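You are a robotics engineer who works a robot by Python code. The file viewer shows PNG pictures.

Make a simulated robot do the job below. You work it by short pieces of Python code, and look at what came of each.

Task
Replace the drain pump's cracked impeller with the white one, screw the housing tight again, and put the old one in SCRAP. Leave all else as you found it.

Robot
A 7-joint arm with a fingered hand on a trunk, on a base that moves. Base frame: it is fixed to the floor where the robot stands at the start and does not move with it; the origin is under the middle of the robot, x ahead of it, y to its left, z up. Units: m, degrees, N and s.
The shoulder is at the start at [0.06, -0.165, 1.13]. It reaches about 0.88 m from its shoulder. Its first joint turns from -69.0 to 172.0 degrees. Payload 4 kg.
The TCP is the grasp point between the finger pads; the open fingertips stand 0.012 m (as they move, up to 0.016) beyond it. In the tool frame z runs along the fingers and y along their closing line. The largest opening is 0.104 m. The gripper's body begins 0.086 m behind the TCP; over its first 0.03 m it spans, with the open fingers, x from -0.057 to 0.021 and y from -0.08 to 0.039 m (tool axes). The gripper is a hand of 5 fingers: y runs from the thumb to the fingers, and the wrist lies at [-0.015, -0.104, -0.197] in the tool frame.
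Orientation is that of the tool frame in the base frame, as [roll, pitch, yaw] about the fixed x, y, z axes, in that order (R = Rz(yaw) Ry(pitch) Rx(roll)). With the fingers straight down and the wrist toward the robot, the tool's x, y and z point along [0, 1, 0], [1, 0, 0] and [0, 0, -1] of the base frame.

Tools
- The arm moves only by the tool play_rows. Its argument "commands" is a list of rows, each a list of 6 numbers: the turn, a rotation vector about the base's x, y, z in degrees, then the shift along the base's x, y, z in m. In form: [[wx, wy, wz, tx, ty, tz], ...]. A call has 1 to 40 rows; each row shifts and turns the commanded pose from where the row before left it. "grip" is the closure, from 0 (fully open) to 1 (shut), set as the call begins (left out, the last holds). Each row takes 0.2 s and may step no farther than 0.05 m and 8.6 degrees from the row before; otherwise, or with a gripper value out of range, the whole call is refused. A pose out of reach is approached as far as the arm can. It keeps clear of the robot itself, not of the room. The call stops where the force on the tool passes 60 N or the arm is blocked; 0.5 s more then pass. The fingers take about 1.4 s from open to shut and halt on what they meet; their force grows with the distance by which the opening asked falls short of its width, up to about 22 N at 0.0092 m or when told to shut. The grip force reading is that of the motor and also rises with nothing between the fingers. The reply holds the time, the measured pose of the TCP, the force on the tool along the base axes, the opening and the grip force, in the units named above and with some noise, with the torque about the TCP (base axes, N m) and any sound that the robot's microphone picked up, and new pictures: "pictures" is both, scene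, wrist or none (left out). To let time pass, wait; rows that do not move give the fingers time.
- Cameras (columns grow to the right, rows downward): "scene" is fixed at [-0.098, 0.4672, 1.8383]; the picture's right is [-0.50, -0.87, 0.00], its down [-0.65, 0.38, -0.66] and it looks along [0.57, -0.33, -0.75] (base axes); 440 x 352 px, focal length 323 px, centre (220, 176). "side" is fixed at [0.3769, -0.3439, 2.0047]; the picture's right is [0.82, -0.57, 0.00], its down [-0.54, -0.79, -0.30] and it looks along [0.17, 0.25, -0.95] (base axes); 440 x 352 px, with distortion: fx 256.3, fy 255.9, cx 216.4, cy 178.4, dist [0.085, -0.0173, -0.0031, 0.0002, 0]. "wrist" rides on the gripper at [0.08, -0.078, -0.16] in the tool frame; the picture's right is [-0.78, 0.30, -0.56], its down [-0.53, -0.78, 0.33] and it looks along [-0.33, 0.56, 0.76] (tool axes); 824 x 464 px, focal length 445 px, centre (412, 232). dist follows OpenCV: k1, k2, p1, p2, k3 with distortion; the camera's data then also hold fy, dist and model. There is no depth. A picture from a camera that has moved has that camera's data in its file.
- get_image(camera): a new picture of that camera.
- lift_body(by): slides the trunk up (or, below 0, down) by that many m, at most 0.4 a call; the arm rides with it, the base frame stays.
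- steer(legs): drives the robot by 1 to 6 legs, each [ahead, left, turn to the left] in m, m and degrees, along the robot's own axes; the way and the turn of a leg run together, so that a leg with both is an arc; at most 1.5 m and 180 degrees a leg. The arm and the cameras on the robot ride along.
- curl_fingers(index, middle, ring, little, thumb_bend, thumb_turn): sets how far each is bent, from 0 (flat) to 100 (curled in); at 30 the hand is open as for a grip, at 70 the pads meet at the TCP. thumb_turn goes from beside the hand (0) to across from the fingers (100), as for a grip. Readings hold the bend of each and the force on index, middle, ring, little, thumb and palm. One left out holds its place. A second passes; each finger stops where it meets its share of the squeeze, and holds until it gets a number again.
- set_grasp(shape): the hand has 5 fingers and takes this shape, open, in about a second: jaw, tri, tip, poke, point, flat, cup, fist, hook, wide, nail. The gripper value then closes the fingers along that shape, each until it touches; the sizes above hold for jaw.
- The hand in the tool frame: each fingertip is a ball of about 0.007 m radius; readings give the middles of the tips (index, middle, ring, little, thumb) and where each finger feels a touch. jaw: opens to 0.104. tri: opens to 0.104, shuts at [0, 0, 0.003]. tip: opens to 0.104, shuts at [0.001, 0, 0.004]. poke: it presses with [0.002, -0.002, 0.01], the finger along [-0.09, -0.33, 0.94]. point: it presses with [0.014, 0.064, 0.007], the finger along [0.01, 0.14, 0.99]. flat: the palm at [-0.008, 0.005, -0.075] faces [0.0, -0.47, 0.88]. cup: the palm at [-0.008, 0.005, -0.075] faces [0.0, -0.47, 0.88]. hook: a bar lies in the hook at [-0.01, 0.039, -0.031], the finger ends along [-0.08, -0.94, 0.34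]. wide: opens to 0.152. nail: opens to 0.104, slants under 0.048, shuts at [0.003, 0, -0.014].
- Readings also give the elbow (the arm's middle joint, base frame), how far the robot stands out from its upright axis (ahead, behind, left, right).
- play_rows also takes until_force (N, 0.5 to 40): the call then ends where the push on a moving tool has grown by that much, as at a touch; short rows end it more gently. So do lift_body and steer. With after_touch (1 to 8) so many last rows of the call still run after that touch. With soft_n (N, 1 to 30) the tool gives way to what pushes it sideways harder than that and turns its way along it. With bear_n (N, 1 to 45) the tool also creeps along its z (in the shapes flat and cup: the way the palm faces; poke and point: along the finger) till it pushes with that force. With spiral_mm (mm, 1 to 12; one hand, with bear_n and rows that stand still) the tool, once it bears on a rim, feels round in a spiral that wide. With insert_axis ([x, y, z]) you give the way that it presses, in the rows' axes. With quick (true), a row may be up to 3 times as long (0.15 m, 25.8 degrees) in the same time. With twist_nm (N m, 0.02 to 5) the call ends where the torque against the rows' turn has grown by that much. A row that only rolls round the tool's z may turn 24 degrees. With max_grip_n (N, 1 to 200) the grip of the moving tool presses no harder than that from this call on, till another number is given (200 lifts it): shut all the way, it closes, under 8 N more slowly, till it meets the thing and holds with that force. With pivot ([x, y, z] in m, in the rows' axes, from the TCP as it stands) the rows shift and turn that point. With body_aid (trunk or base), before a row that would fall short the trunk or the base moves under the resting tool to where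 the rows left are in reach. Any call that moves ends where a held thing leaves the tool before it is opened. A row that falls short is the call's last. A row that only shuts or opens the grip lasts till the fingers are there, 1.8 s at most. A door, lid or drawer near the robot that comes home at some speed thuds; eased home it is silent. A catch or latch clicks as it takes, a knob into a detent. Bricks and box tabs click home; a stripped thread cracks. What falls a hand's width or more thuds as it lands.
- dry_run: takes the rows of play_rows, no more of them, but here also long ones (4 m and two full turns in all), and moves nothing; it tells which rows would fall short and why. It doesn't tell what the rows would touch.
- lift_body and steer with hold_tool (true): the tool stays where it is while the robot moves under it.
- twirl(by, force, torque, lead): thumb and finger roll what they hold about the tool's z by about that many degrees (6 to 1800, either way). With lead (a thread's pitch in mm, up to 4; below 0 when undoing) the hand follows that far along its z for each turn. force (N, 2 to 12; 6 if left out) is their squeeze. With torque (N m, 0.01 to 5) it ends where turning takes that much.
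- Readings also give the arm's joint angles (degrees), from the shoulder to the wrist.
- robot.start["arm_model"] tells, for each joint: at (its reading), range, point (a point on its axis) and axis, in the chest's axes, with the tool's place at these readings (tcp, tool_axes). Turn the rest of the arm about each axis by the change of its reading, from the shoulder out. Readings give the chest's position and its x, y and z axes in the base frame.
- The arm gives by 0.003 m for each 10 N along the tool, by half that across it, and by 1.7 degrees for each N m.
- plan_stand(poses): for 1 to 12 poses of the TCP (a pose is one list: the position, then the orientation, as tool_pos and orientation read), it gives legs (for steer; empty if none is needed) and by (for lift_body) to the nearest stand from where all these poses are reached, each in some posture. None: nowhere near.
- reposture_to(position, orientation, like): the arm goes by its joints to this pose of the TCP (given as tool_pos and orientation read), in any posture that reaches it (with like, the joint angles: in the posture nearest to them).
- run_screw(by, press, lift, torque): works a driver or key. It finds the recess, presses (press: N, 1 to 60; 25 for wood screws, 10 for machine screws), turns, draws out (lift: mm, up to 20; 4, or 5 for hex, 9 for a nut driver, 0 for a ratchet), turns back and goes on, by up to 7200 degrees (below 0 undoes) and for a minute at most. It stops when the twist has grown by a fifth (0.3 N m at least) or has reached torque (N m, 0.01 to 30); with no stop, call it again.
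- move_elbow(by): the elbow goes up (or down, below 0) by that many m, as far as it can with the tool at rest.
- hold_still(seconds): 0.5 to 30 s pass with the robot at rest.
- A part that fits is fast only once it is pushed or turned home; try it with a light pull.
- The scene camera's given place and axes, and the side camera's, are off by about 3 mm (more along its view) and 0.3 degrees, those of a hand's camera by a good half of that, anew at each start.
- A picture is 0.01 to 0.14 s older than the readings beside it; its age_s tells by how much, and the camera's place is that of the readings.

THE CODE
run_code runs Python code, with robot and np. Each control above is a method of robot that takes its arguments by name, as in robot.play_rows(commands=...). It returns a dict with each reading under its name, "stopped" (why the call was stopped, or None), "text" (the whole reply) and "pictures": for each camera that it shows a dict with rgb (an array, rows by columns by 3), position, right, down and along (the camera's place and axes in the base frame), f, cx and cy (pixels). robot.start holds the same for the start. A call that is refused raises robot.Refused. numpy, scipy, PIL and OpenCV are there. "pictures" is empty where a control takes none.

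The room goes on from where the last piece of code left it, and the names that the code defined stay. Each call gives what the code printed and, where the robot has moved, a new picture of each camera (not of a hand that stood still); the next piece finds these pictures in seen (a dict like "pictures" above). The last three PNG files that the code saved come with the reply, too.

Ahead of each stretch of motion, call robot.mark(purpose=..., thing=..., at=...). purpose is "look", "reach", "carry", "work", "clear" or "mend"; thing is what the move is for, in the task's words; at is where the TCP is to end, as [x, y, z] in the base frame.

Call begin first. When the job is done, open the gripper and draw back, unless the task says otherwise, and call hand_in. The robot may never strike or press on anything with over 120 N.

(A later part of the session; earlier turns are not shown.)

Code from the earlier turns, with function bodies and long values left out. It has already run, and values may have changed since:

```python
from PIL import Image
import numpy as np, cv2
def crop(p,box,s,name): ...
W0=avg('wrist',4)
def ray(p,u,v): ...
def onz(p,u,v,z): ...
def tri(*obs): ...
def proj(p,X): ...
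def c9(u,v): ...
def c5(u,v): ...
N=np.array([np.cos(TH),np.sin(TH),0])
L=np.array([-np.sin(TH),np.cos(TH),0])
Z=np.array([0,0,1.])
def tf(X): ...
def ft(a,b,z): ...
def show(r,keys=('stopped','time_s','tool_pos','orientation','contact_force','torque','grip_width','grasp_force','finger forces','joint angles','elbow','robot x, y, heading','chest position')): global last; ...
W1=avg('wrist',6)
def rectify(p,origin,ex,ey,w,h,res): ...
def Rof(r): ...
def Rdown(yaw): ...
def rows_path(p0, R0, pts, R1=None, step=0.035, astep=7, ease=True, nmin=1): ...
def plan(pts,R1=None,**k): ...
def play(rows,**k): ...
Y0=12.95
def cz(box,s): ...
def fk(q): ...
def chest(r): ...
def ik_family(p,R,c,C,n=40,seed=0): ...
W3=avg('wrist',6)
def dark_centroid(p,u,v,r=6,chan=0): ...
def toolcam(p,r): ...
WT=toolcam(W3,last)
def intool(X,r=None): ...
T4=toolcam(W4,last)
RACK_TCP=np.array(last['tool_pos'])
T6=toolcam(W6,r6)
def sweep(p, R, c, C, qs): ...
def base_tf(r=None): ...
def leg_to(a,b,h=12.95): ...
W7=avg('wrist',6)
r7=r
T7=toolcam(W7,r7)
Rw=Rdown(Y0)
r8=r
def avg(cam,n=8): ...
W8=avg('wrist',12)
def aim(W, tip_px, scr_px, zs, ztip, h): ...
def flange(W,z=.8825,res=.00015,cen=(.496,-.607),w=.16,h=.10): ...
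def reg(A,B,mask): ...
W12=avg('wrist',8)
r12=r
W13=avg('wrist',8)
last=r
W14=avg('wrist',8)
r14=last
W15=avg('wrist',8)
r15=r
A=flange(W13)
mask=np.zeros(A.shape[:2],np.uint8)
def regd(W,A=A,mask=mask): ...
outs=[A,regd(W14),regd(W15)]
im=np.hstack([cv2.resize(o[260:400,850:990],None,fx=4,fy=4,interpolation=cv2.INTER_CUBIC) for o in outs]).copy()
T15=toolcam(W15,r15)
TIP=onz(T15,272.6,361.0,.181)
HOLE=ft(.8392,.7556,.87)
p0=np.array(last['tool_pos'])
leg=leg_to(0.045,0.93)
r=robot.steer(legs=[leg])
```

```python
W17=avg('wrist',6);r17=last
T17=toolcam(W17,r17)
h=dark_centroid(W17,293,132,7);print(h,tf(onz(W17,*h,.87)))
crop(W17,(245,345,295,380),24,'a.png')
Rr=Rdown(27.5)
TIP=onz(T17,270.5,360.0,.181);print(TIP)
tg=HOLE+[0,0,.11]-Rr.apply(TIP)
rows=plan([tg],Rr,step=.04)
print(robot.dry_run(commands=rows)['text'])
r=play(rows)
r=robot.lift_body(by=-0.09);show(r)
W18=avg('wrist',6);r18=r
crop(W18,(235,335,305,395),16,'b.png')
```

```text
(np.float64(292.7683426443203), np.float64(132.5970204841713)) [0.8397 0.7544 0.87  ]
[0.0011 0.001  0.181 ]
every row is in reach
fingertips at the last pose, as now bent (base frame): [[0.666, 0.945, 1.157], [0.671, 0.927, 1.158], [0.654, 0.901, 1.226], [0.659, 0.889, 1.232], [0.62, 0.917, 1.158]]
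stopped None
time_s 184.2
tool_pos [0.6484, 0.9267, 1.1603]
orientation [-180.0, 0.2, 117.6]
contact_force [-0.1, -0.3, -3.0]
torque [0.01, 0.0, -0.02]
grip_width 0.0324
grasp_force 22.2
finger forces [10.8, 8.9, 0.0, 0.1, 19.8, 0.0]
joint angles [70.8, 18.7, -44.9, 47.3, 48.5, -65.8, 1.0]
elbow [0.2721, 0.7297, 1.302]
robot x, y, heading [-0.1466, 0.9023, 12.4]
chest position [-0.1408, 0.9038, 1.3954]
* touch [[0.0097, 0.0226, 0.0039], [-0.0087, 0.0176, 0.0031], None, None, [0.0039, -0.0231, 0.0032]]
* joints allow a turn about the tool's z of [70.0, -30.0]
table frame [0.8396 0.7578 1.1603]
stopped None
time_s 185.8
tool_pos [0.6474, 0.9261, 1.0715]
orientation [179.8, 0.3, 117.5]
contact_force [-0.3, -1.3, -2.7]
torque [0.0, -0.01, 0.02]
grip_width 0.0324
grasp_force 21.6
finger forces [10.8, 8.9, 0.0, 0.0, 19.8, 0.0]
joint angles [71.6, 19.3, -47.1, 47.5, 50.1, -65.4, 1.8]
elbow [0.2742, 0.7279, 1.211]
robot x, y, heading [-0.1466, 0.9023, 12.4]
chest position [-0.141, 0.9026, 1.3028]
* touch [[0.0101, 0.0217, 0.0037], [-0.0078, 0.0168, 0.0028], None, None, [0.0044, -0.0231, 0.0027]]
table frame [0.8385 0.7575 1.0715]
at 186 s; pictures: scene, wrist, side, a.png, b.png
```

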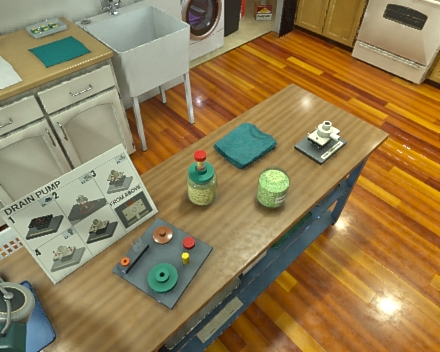

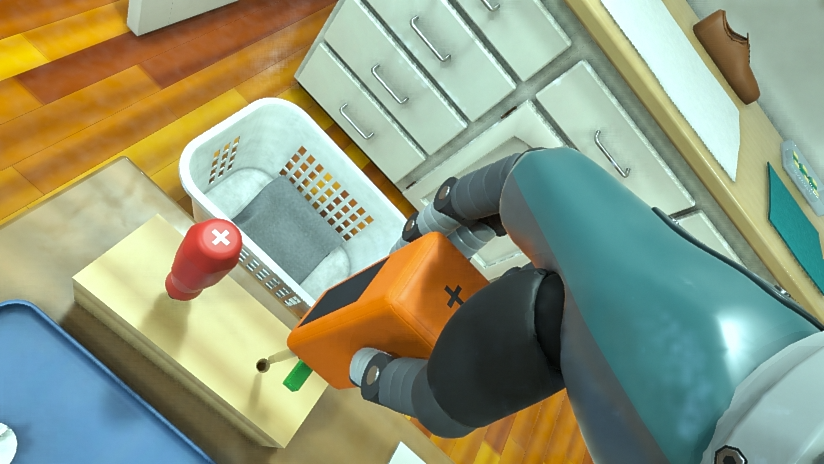

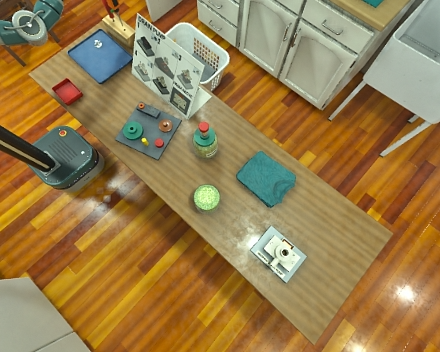

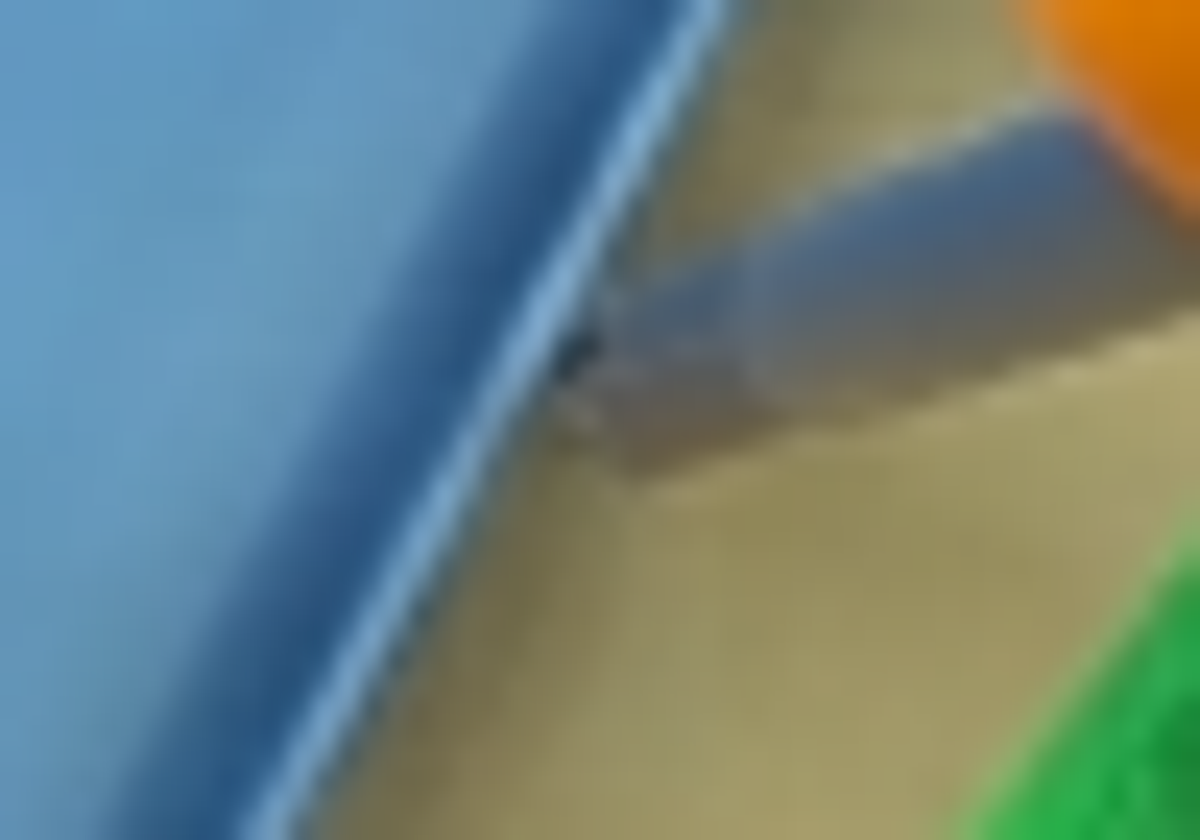

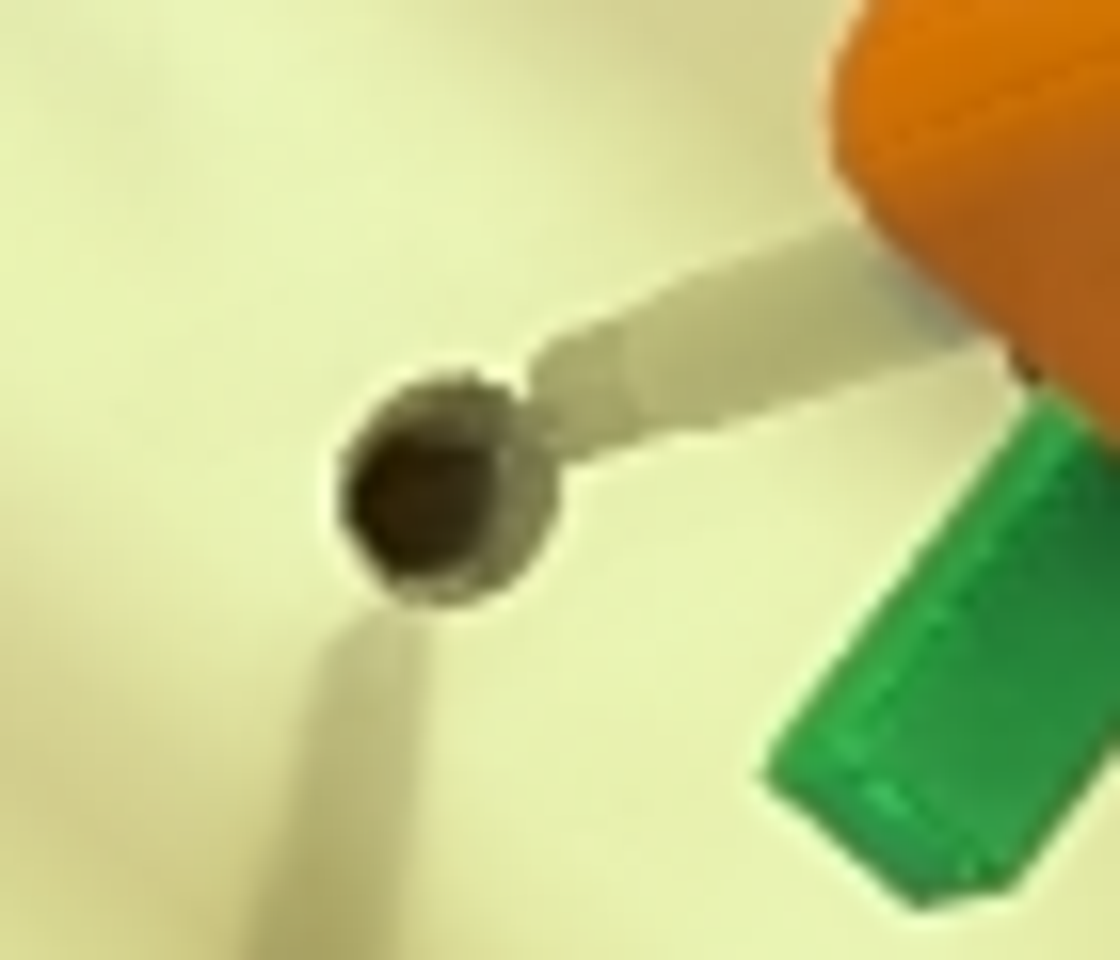

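```python
d,TIP,s=aim(W18,(270.6,360.3),(263.1,365.6),.87,.181,.008);print(tf(d),TIP,tf(s))
rows=[[0,0,0,d[0]*.7,d[1]*.7,d[2]*.5],[0,0,0,d[0]*.3,d[1]*.3,d[2]*.5]]+[[0,0,0,0,0,-.005]]*15
r=play(rows,until_force=5)
```

```text
[-0.0008 -0.0018 -0.0125] [0.0001 0.001  0.181 ] [0.8395 0.7552 0.87  ]
stopped stopped in row 7: the force on the tool changed by as much as was asked; the commanded pose now lies on the row's line, as far along as the tool got
time_s 187.8
tool_pos [0.6481, 0.9246, 1.0434]
orientation [180.0, 0.2, 117.6]
contact_force [-1.1, 0.6, -3.2]
torque [-0.02, 0.02, 0.0]
grip_width 0.0324
grasp_force 22.3
finger forces [11.0, 8.7, 0.1, 0.0, 19.7, 0.0]
joint angles [69.4, 19.0, -46.9, 46.4, 49.6, -62.7, 1.0]
elbow [0.2734, 0.7259, 1.2009]
robot x, y, heading [-0.1466, 0.9023, 12.4]
chest position [-0.1406, 0.9025, 1.3027]
* touch [[0.0092, 0.0206, 0.0034], [-0.0083, 0.0175, 0.0025], None, None, [0.005, -0.0227, 0.0031]]
* joints allow a turn about the tool's z of [70.0, -30.0]
* stopped in row 7 the force on the tool changed by as much as was asked; the commanded pose now lies on the row's line, as far along as the tool got
table frame [0.8388 0.7558 1.0434]
at 188 s; pictures: scene, wrist, side
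```

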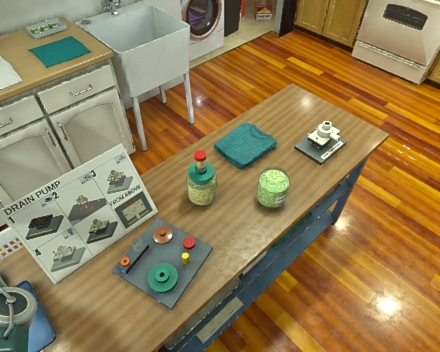

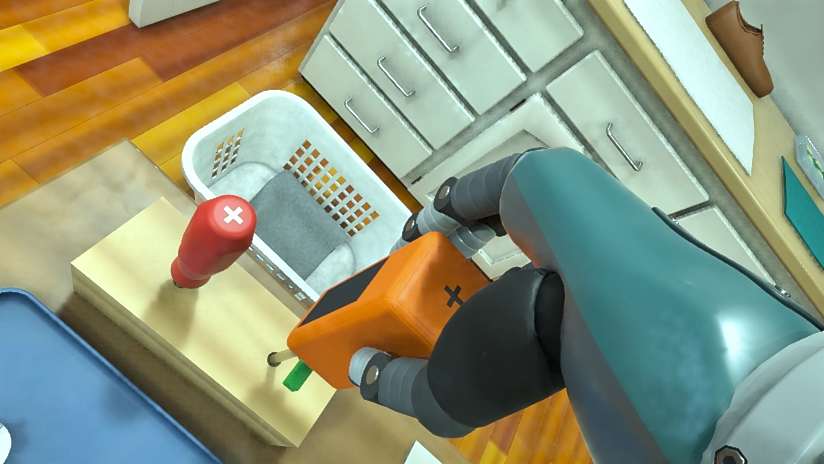

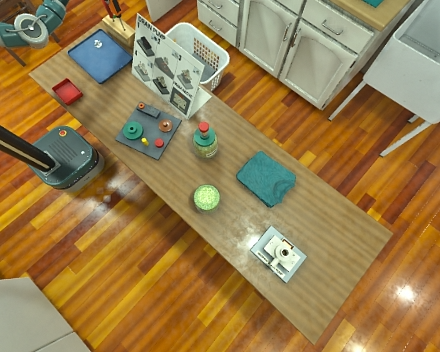

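```python
W19=avg('wrist',6)
crop(W19,(245,335,305,385),18,'a.png')
```

```text
at 188 s; pictures: a.png
```

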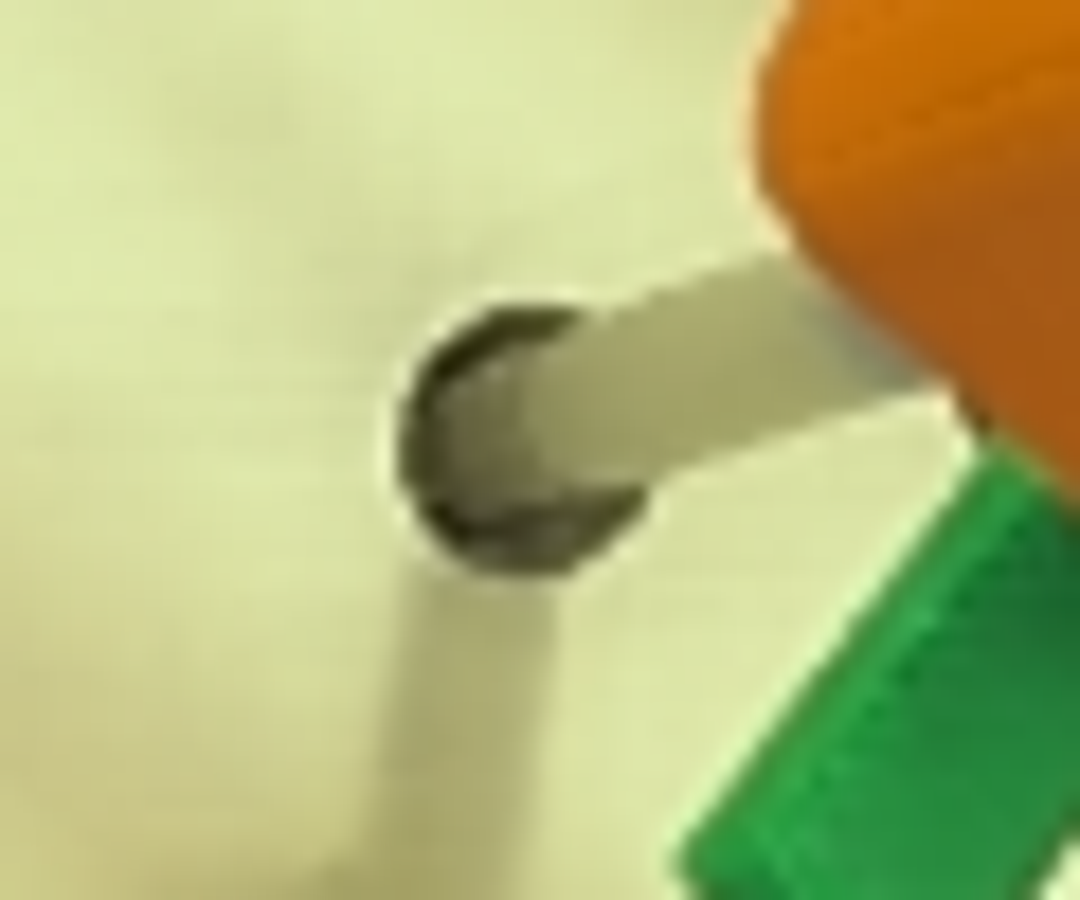

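```python
rows=[[0,0,0,*(-0.0004*N-0.0002*L+[0,0,-.005])]]+[[0,0,0,0,0,-.005]]*11
r=play(rows,until_force=7)
```

```text
stopped stopped in row 12: the force on the tool changed by as much as was asked; the commanded pose now lies on the row's line, as far along as the tool got
time_s 191.0
tool_pos [0.6482, 0.9239, 0.9891]
orientation [179.8, 0.3, 117.6]
contact_force [1.1, 0.8, -1.6]
torque [0.0, -0.06, -0.01]
grip_width 0.0328
grasp_force 21.8
finger forces [11.3, 9.3, 0.0, 0.0, 19.9, 0.0]
joint angles [65.6, 17.6, -46.5, 42.7, 48.7, -56.9, -1.1]
elbow [0.2635, 0.7354, 1.1796]
robot x, y, heading [-0.1466, 0.9023, 12.4]
chest position [-0.141, 0.9026, 1.3027]
* touch [[0.0104, 0.0222, 0.0038], [-0.0081, 0.0171, 0.003], None, None, [0.0055, -0.0235, 0.0024]]
* joints allow a turn about the tool's z of [60.0, -20.0]
* stopped in row 12 the force on the tool changed by as much as was asked; the commanded pose now lies on the row's line, as far along as the tool got
table frame [0.8388 0.7551 0.9891]
at 191 s; pictures: scene, wrist, side
```

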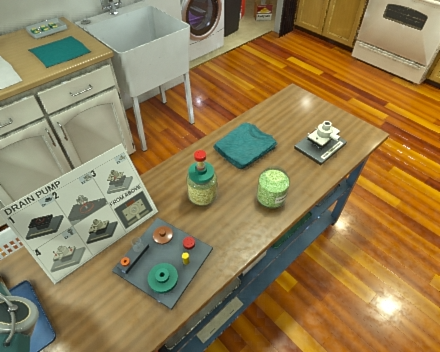

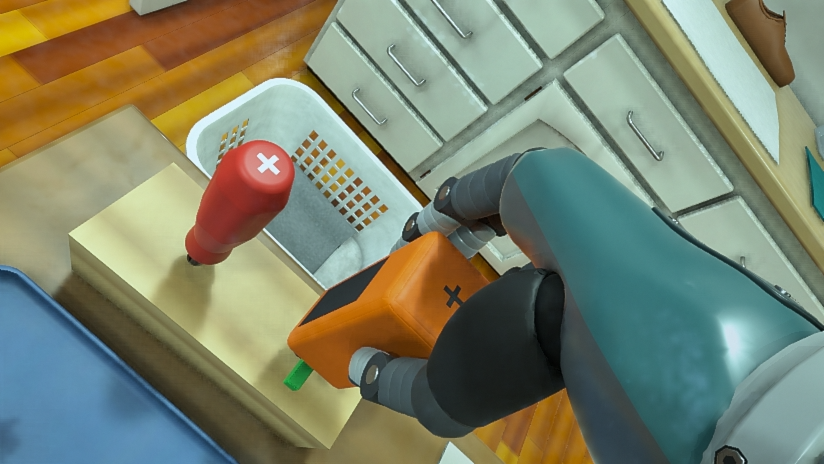

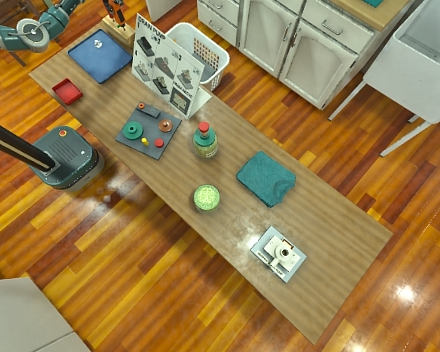

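```python
robot.mark(purpose='clear',thing='electric screwdriver',at=list(map(float,ft(.50,.78,1.08))))
r=play([[0]*6],grip=0.35)
print(r['fingertips'])
Wa=avg('wrist',2)
p0=np.array(last['tool_pos'])
r=play(plan([p0+[0,0,.075],ft(.79,.76,1.095),ft(.52,.79,1.08)],Rdown(Y0),step=.035))
W20=avg('wrist',6);r20=last
Image.fromarray(Wa['rgb']).save('a.png')
Image.fromarray(rectify(W1,ft(.345,.80,.85),-L,-Z,.17,.06,.00015)).save('b.png')
```

```text
stopped None
time_s 192.7
tool_pos [0.6469, 0.9238, 0.9888]
orientation [179.9, 0.3, 117.6]
contact_force [-0.5, 0.0, 0.2]
torque [0.01, -0.06, 0.0]
grip_width 0.0657
grasp_force 0.2
finger forces [0.0, 0.1, 0.5, 0.1, 0.1, 0.0]
joint angles [65.5, 17.5, -46.5, 42.5, 48.8, -56.8, -1.3]
elbow [0.2617, 0.7353, 1.1775]
robot x, y, heading [-0.1466, 0.9023, 12.4]
chest position [-0.1424, 0.903, 1.3033]
* mean force [0.44, -0.22, 0.43]
* touch [None, None, [-0.021, 0.0106, -0.0352], None, None]
* joints allow a turn about the tool's z of [60.0, -20.0]
table frame [0.8375 0.7553 0.9888]
[[0.0088, 0.0406, 0.004], [-0.0089, 0.0405, 0.0025], [-0.0248, -0.0069, -0.0568], [-0.0366, -0.0082, -0.063], [0.0005, -0.042, 0.0024]]
stopped None
time_s 196.0
tool_pos [0.3284, 0.8839, 1.082]
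orientation [179.8, 0.0, 102.9]
contact_force [-0.4, -0.5, 0.4]
torque [0.01, 0.02, 0.01]
grip_width 0.0657
grasp_force 0.1
finger forces [0.0, 0.1, 0.1, 0.0, 0.1, 0.0]
joint angles [44.6, 45.7, -43.3, 133.8, 38.3, -100.9, 58.4]
elbow [0.1788, 0.5703, 1.1357]
robot x, y, heading [-0.1466, 0.9023, 12.4]
chest position [-0.1436, 0.9015, 1.3021]
* joints allow a turn about the tool's z of [90.0, -240.0]
table frame [0.5181 0.7878 1.082 ]
at 196 s; pictures: scene, wrist, side, a.png, b.png
```

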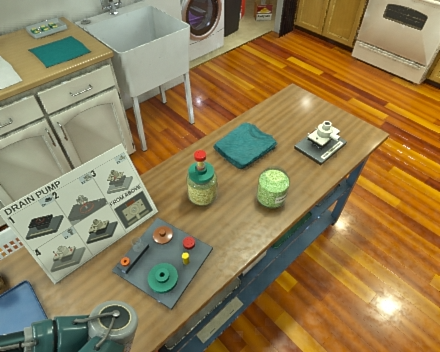

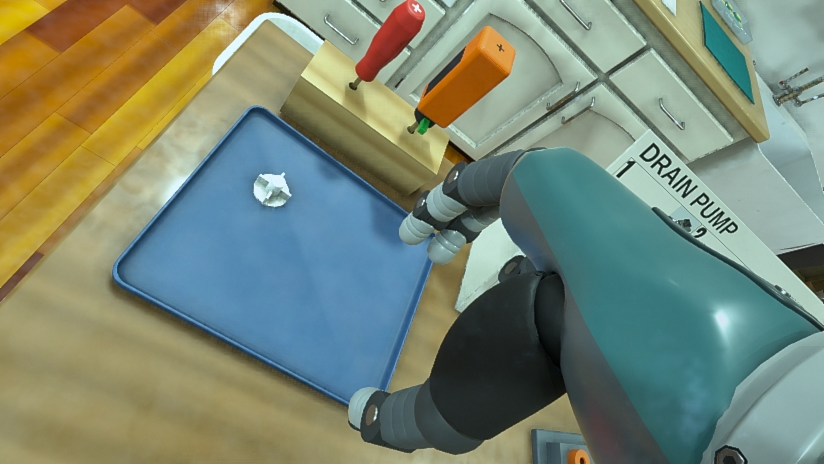

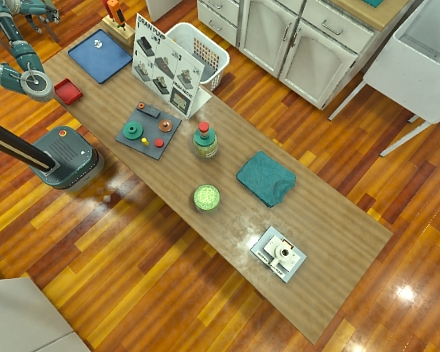

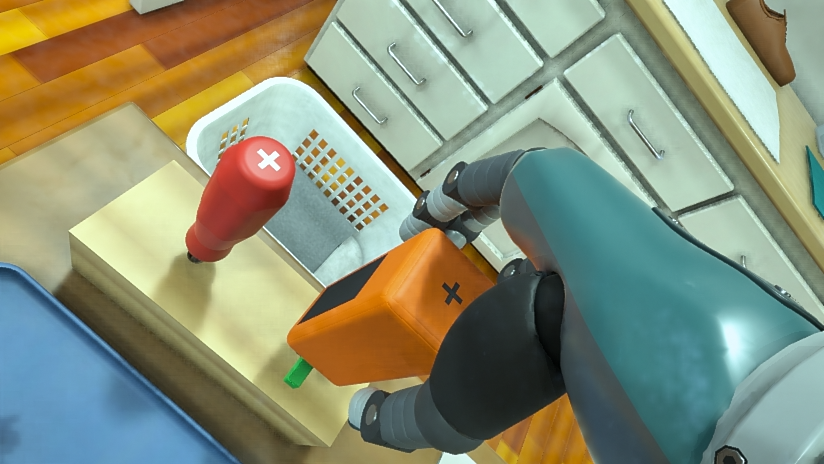

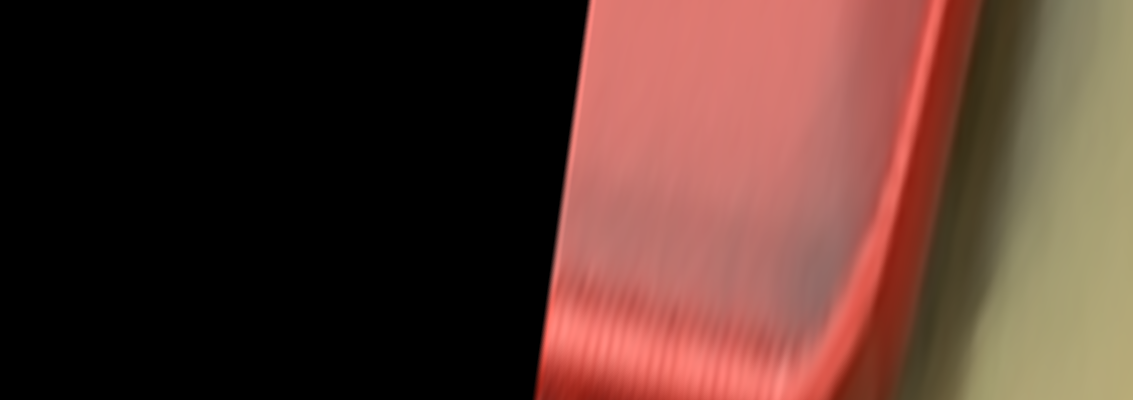

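```python
robot.mark(purpose='reach',thing='pump housing',at=list(map(float,ft(.496,-.607,.93))))
leg=leg_to(-0.005,-0.38);print(leg)
r=robot.steer(legs=[leg]);show(r);print(base_tf())
W21=avg('wrist',6);r21=r
```

```text
[-0.058131807847876006, -1.292497959602831, 0.5499999999999989]
stopped None
time_s 204.5
tool_pos [0.5405, -0.418, 1.081]
orientation [179.8, 0.0, 102.1]
contact_force [0.1, -1.1, 0.2]
torque [0.03, 0.01, 0.02]
grip_width 0.0657
grasp_force 0.0
finger forces [0.0, 0.0, 0.0, 0.0, 0.1, 0.1]
joint angles [44.8, 45.6, -43.4, 133.7, 38.3, -101.1, 58.4]
elbow [0.3801, -0.731, 1.1368]
robot x, y, heading [0.0636, -0.3922, 11.3]
chest position [0.0687, -0.3946, 1.3024]
table frame [ 0.4331 -0.5285  1.081 ]
(np.float64(-0.02590988533688053), np.float64(-0.39647758807003164), 11.3)
at 204 s; pictures: scene, wrist, side
```

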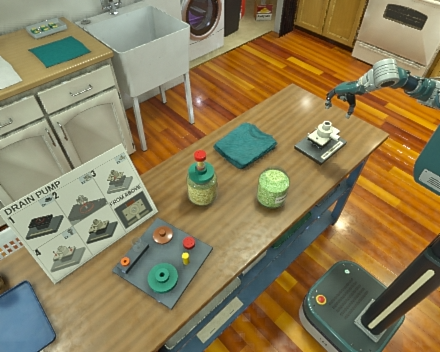

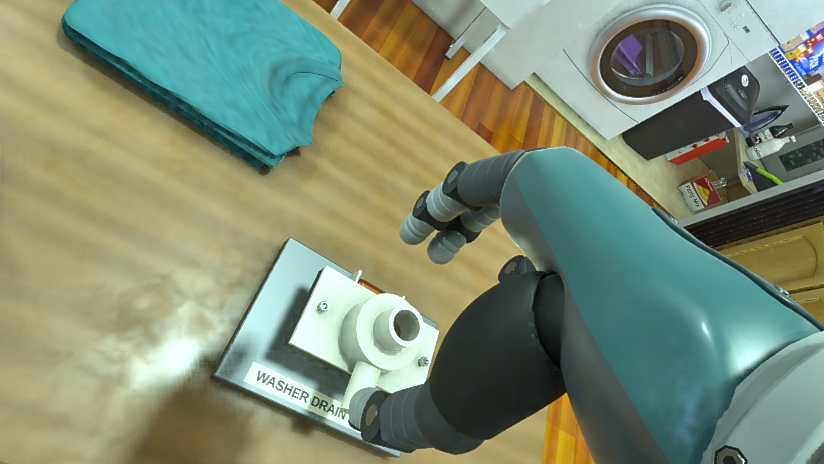

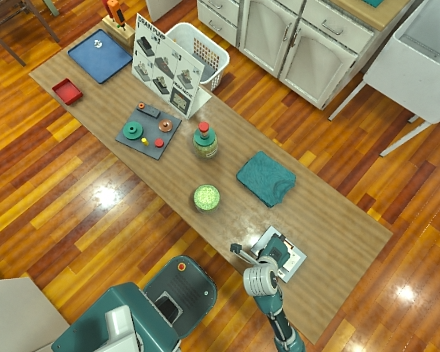

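```python
def tiles(Ws,cen,z,w,h,res,circles=(),name='a.png',pts=()):
    out=[]
    for W in Ws:
        im=rectify(W,ft(cen[0]+h/2,cen[1]+w/2,z),-L,-N,w,h,res).copy()
        for rad in circles: cv2.circle(im,(int(w/2/res),int(h/2/res)),int(rad/res),(255,0,0),1)
        for (pa,pb) in pts: cv2.drawMarker(im,(int((cen[1]+w/2-pb)/res),int((cen[0]+h/2-pa)/res)),(255,0,255),cv2.MARKER_CROSS,14,1)
        out.append(im)
    im=np.hstack(out)
    if name: Image.fromarray(im).save(name)
    return im
PC=(.4960,-.6068)
a_=tiles([W0,W7,W13,W21],PC,.940,.08,.08,.0002,(.0168,.0125),None)
b_=tiles([W0,W7,W13,W21],PC,.914,.08,.08,.0002,(.032,.0168),None)
Image.fromarray(np.vstack([a_,b_])).save('a.png')
crop(W21,(275,250,455,410),6,'b.png')
```

```text
at 204 s; pictures: a.png, b.png
```

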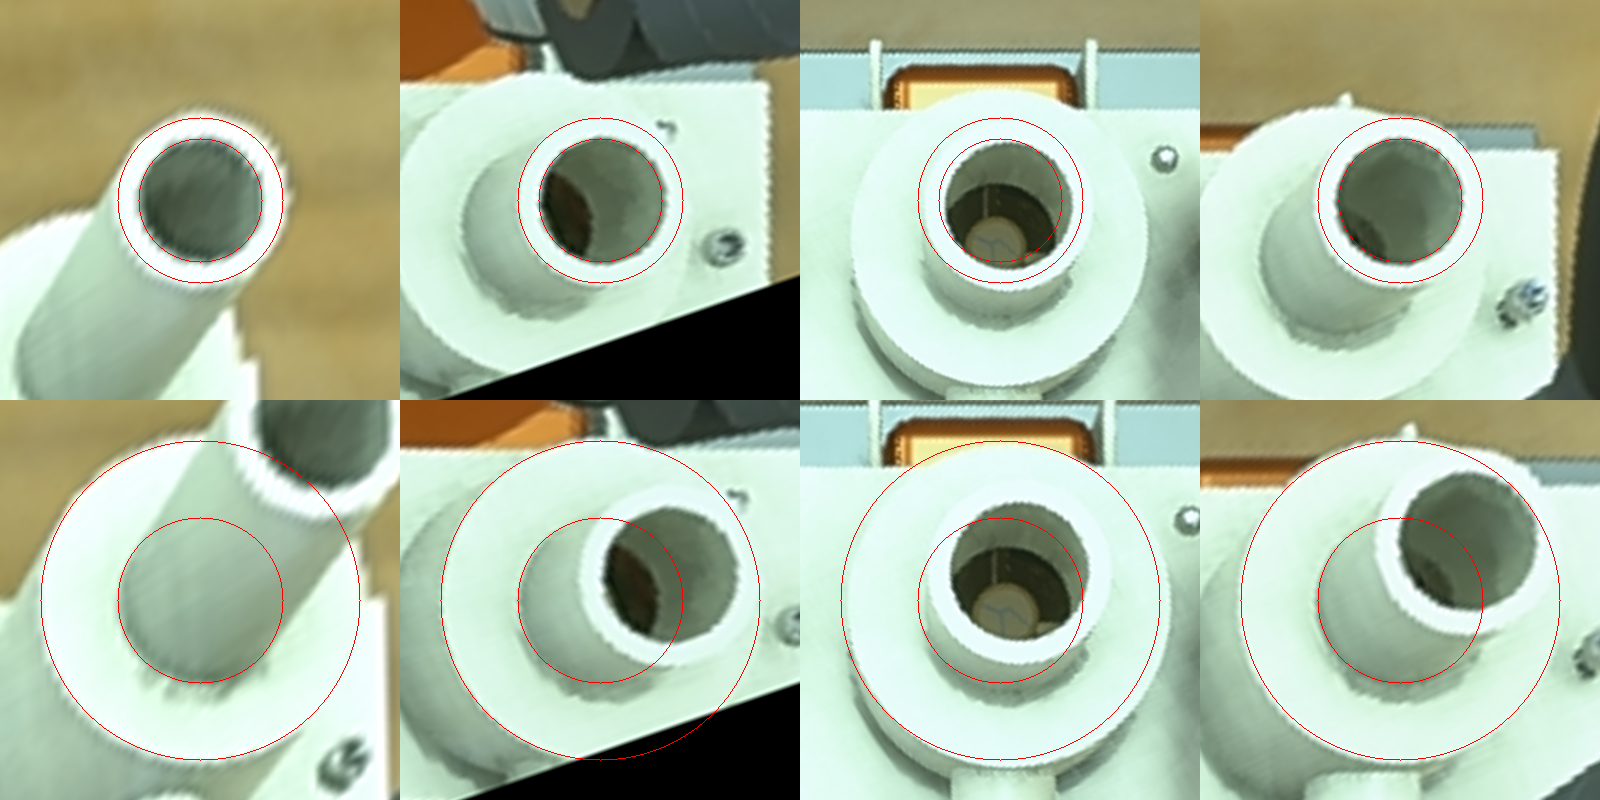

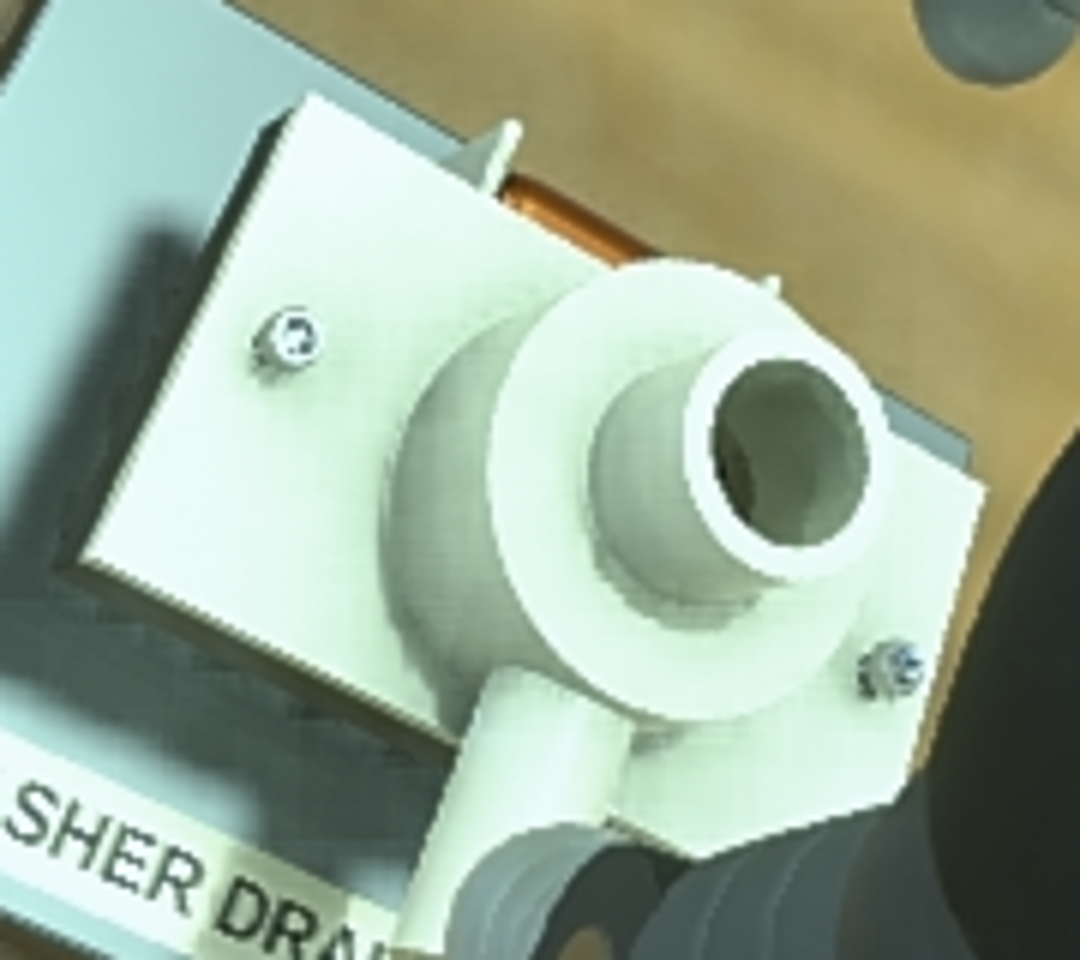

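```python
NOM=[toolcam(W,r) for W,r in ((W3,None),) if False]
Ts=[WT,T4,T6,T7,T15,T17,toolcam(W20,r20),toolcam(W21,r21),toolcam(W18,r18),toolcam(W0,robot.start)]
TC={k:np.mean([t[k] for t in Ts],0) for k in ('position','right','down','along')};TC.update(f=444.9,cx=412.,cy=232.)
print(TC,np.std([t['position'] for t in Ts],0))
def drawtips(W,tips,box,s,T=TC,rad=.007):
    im=cv2.resize(W['rgb'][box[1]:box[3],box[0]:box[2]],None,fx=s,fy=s,interpolation=cv2.INTER_CUBIC).copy()
    for t in tips:
        t=np.array(t);d=t-T['position'];dn=np.linalg.norm(d);d/=dn
        e1=np.cross(d,[0,0,1]);e1/=np.linalg.norm(e1);e2=np.cross(d,e1)
        pts=np.array([proj(T,t+rad*(np.cos(k)*e1+np.sin(k)*e2)) for k in np.linspace(0,2*np.pi,60)])
        cv2.polylines(im,[((pts-box[:2])*s).astype(np.int32)],True,(255,0,0),1)
    return im
tips=r21['fingertips'];print(tips,r20['fingertips'])
a_=drawtips(W20,[tips[0],tips[1]],(385,195,485,275),8)
b_=drawtips(W20,[tips[4]],(325,370,425,450),8)
Image.fromarray(np.hstack([a_,b_])).save('a.png')
tips=robot.start['fingertips']
a_=drawtips(W3,tips[:3],(400,175,500,255),8)
b_=drawtips(W3,[tips[4]],(315,384,415,464),8)
Image.fromarray(np.hstack([a_,b_])).save('b.png')
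```

```text
{'position': array([ 0.08  , -0.0776, -0.1597]), 'right': array([-0.7754,  0.2975, -0.557 ]), 'down': array([-0.5364, -0.7757,  0.3324]), 'along': array([-0.3332,  0.5565,  0.7611]), 'f': 444.9, 'cx': 412.0, 'cy': 232.0} [0.0004 0.0007 0.001 ]
[[0.0088, 0.0406, 0.004], [-0.0089, 0.0405, 0.0025], [-0.0254, -0.0061, -0.0555], [-0.0362, -0.0091, -0.0617], [0.0005, -0.042, 0.0024]] [[0.0088, 0.0406, 0.004], [-0.0089, 0.0405, 0.0025], [-0.0254, -0.0061, -0.0555], [-0.0362, -0.0091, -0.0617], [0.0005, -0.042, 0.0024]]
at 204 s; pictures: a.png, b.png
```

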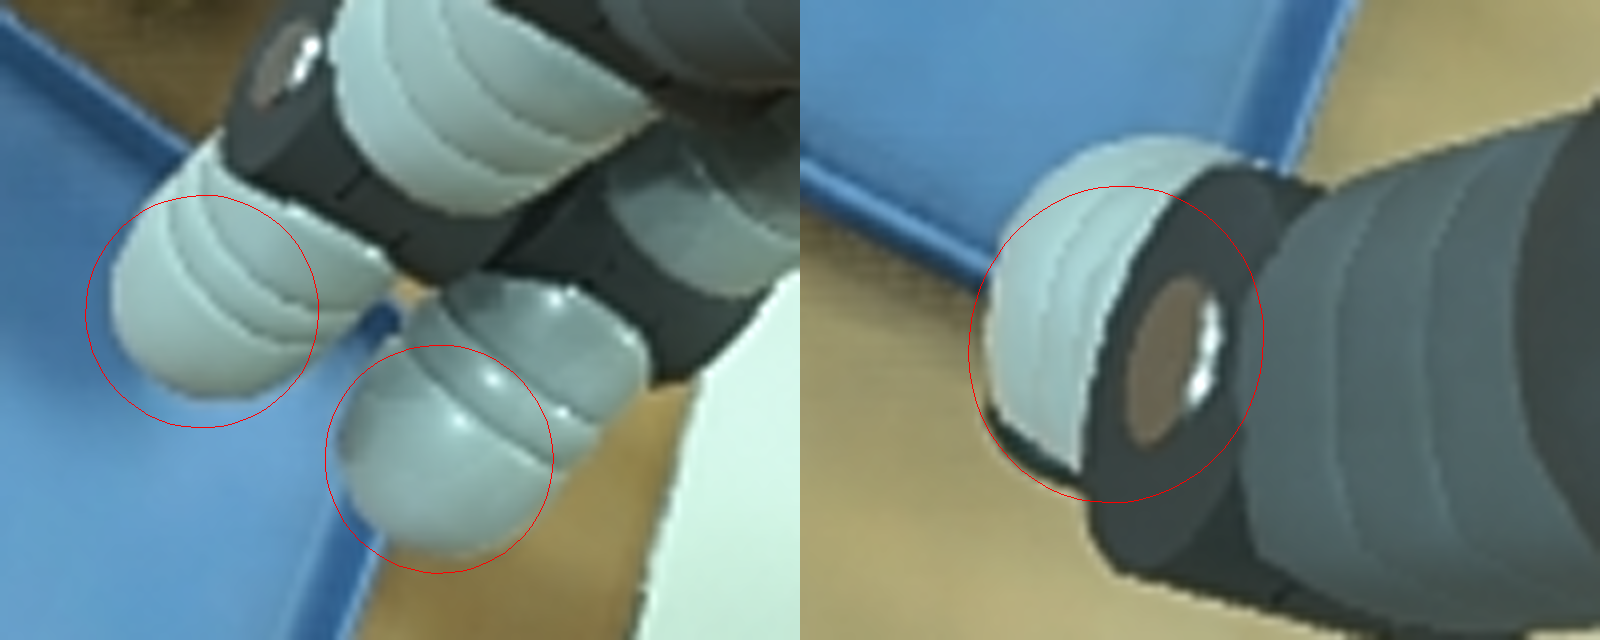

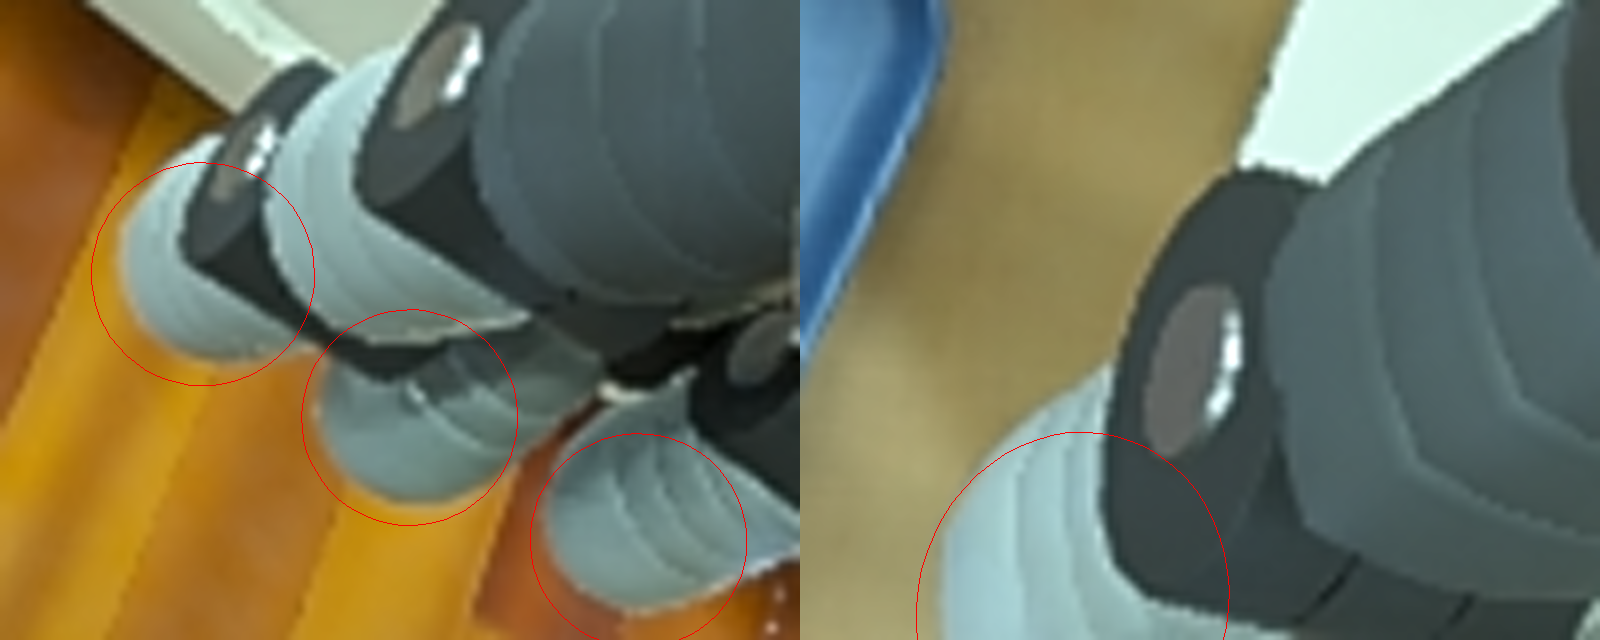

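```python
HG=ft(.4952,-.607,.9315)
r=play(plan([HG+[0,0,.07],HG],Rw,step=.025))
W22=avg('wrist',4);r22=r
def tooltile(W,z,circles=(),cen=(0,0),w=.1,res=.00015,T=None):
    T=dict(TC if T is None else T);T['rgb']=W['rgb']
    im=rectify(T,np.array([w/2,w/2,z]),np.array([-1.,0,0]),np.array([0,-1.,0]),w,w,res).copy()
    c=(int((w/2-cen[0])/res),int((w/2-cen[1])/res))
    for rad in circles: cv2.circle(im,c,int(rad/res),(255,0,0),1)
    cv2.drawMarker(im,(int(w/2/res),int(w/2/res)),(255,0,255),cv2.MARKER_CROSS,14,1)
    return im
Image.fromarray(tooltile(W22,r['tool_pos'][2]-.940,(.0125,.017),(0,.0008))).save('a.png')
```

```text
stopped None
time_s 206.7
tool_pos [0.6183, -0.4781, 0.9328]
orientation [-179.8, -0.1, 102.8]
contact_force [-0.7, 0.7, -0.1]
torque [0.03, 0.01, -0.03]
grip_width 0.0657
grasp_force 0.1
finger forces [0.0, 0.1, 0.0, 0.1, 0.0, 0.0]
joint angles [28.8, 51.6, -44.1, 112.3, 30.0, -68.3, 47.0]
elbow [0.3238, -0.7691, 1.1143]
robot x, y, heading [0.0635, -0.3919, 11.3]
chest position [0.0677, -0.3936, 1.3027]
* joints allow a turn about the tool's z of [120.0, -210.0]
table frame [ 0.4954 -0.6045  0.9328]
at 207 s; pictures: scene, wrist, side, a.png
```

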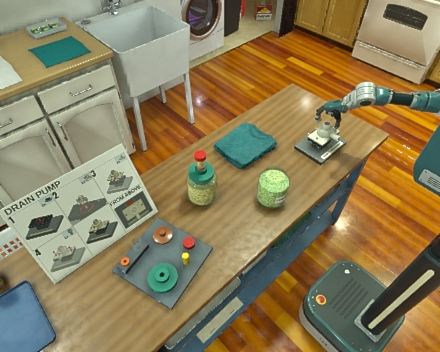

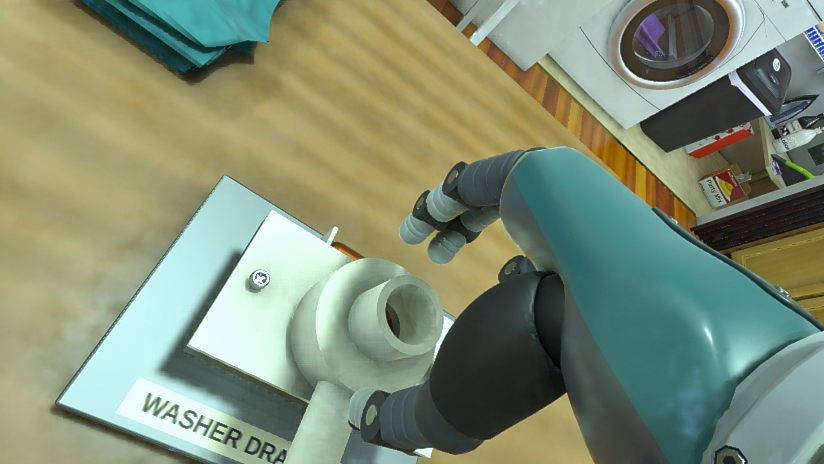

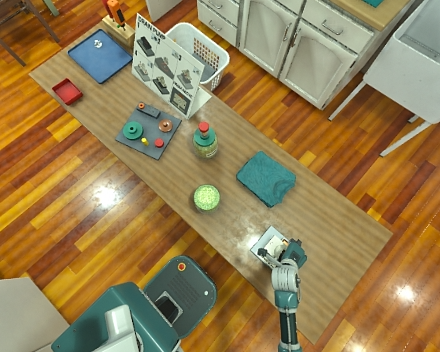

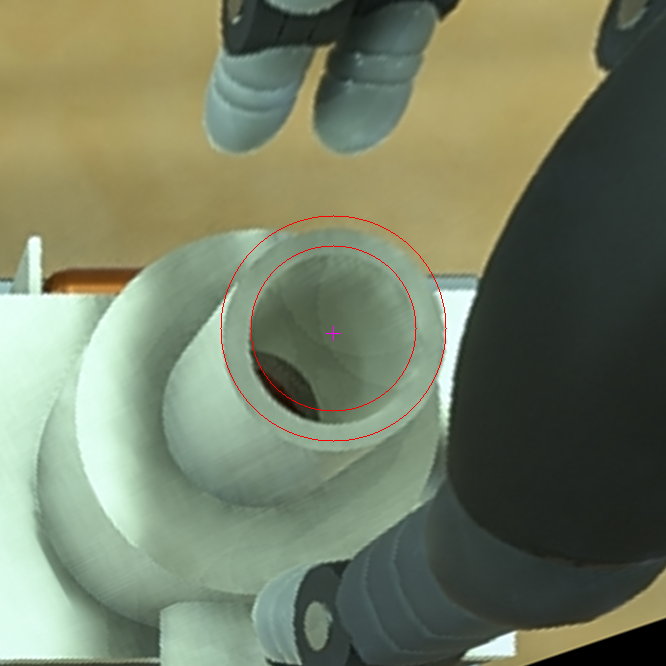

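```python
VW={'0':(W0,robot.start),'7':(W7,r7),'8':(W8,r8),'12':(W12,r12),'14':(W14,r14),'15':(W15,r15),'21':(W21,r21),'22':(W22,r22)}
PTS={'fl':ft(.4582,-.5405,.8825),'bl':ft(.534,-.5405,.8825),'fr':ft(.4582,-.6735,.8825),'br':ft(.534,-.6735,.8825),'Bbl':ft(.5701,-.5091,.8219),'Bfl':ft(.421,-.5091,.8219)}
rows_=[]
for k,(W,r) in VW.items():
    row=[]
    for n,X in PTS.items():
        u,v=proj(W,X);ui,vi=int(round(u)),int(round(v))
        t=np.zeros((20,20,3),np.uint8)
        if 10<=ui<814 and 10<=vi<454: t=W['rgb'][vi-10:vi+10,ui-10:ui+10]
        t=cv2.resize(t,None,fx=9,fy=9,interpolation=cv2.INTER_CUBIC).copy()
        cv2.drawMarker(t,(int((u-ui+10)*9),int((v-vi+10)*9)),(255,0,0),cv2.MARKER_CROSS,10,1)
        row.append(t)
    rows_.append(np.vstack(row))
Image.fromarray(np.hstack(rows_)).save('a.png')
```

```text
at 207 s; pictures: a.png
```

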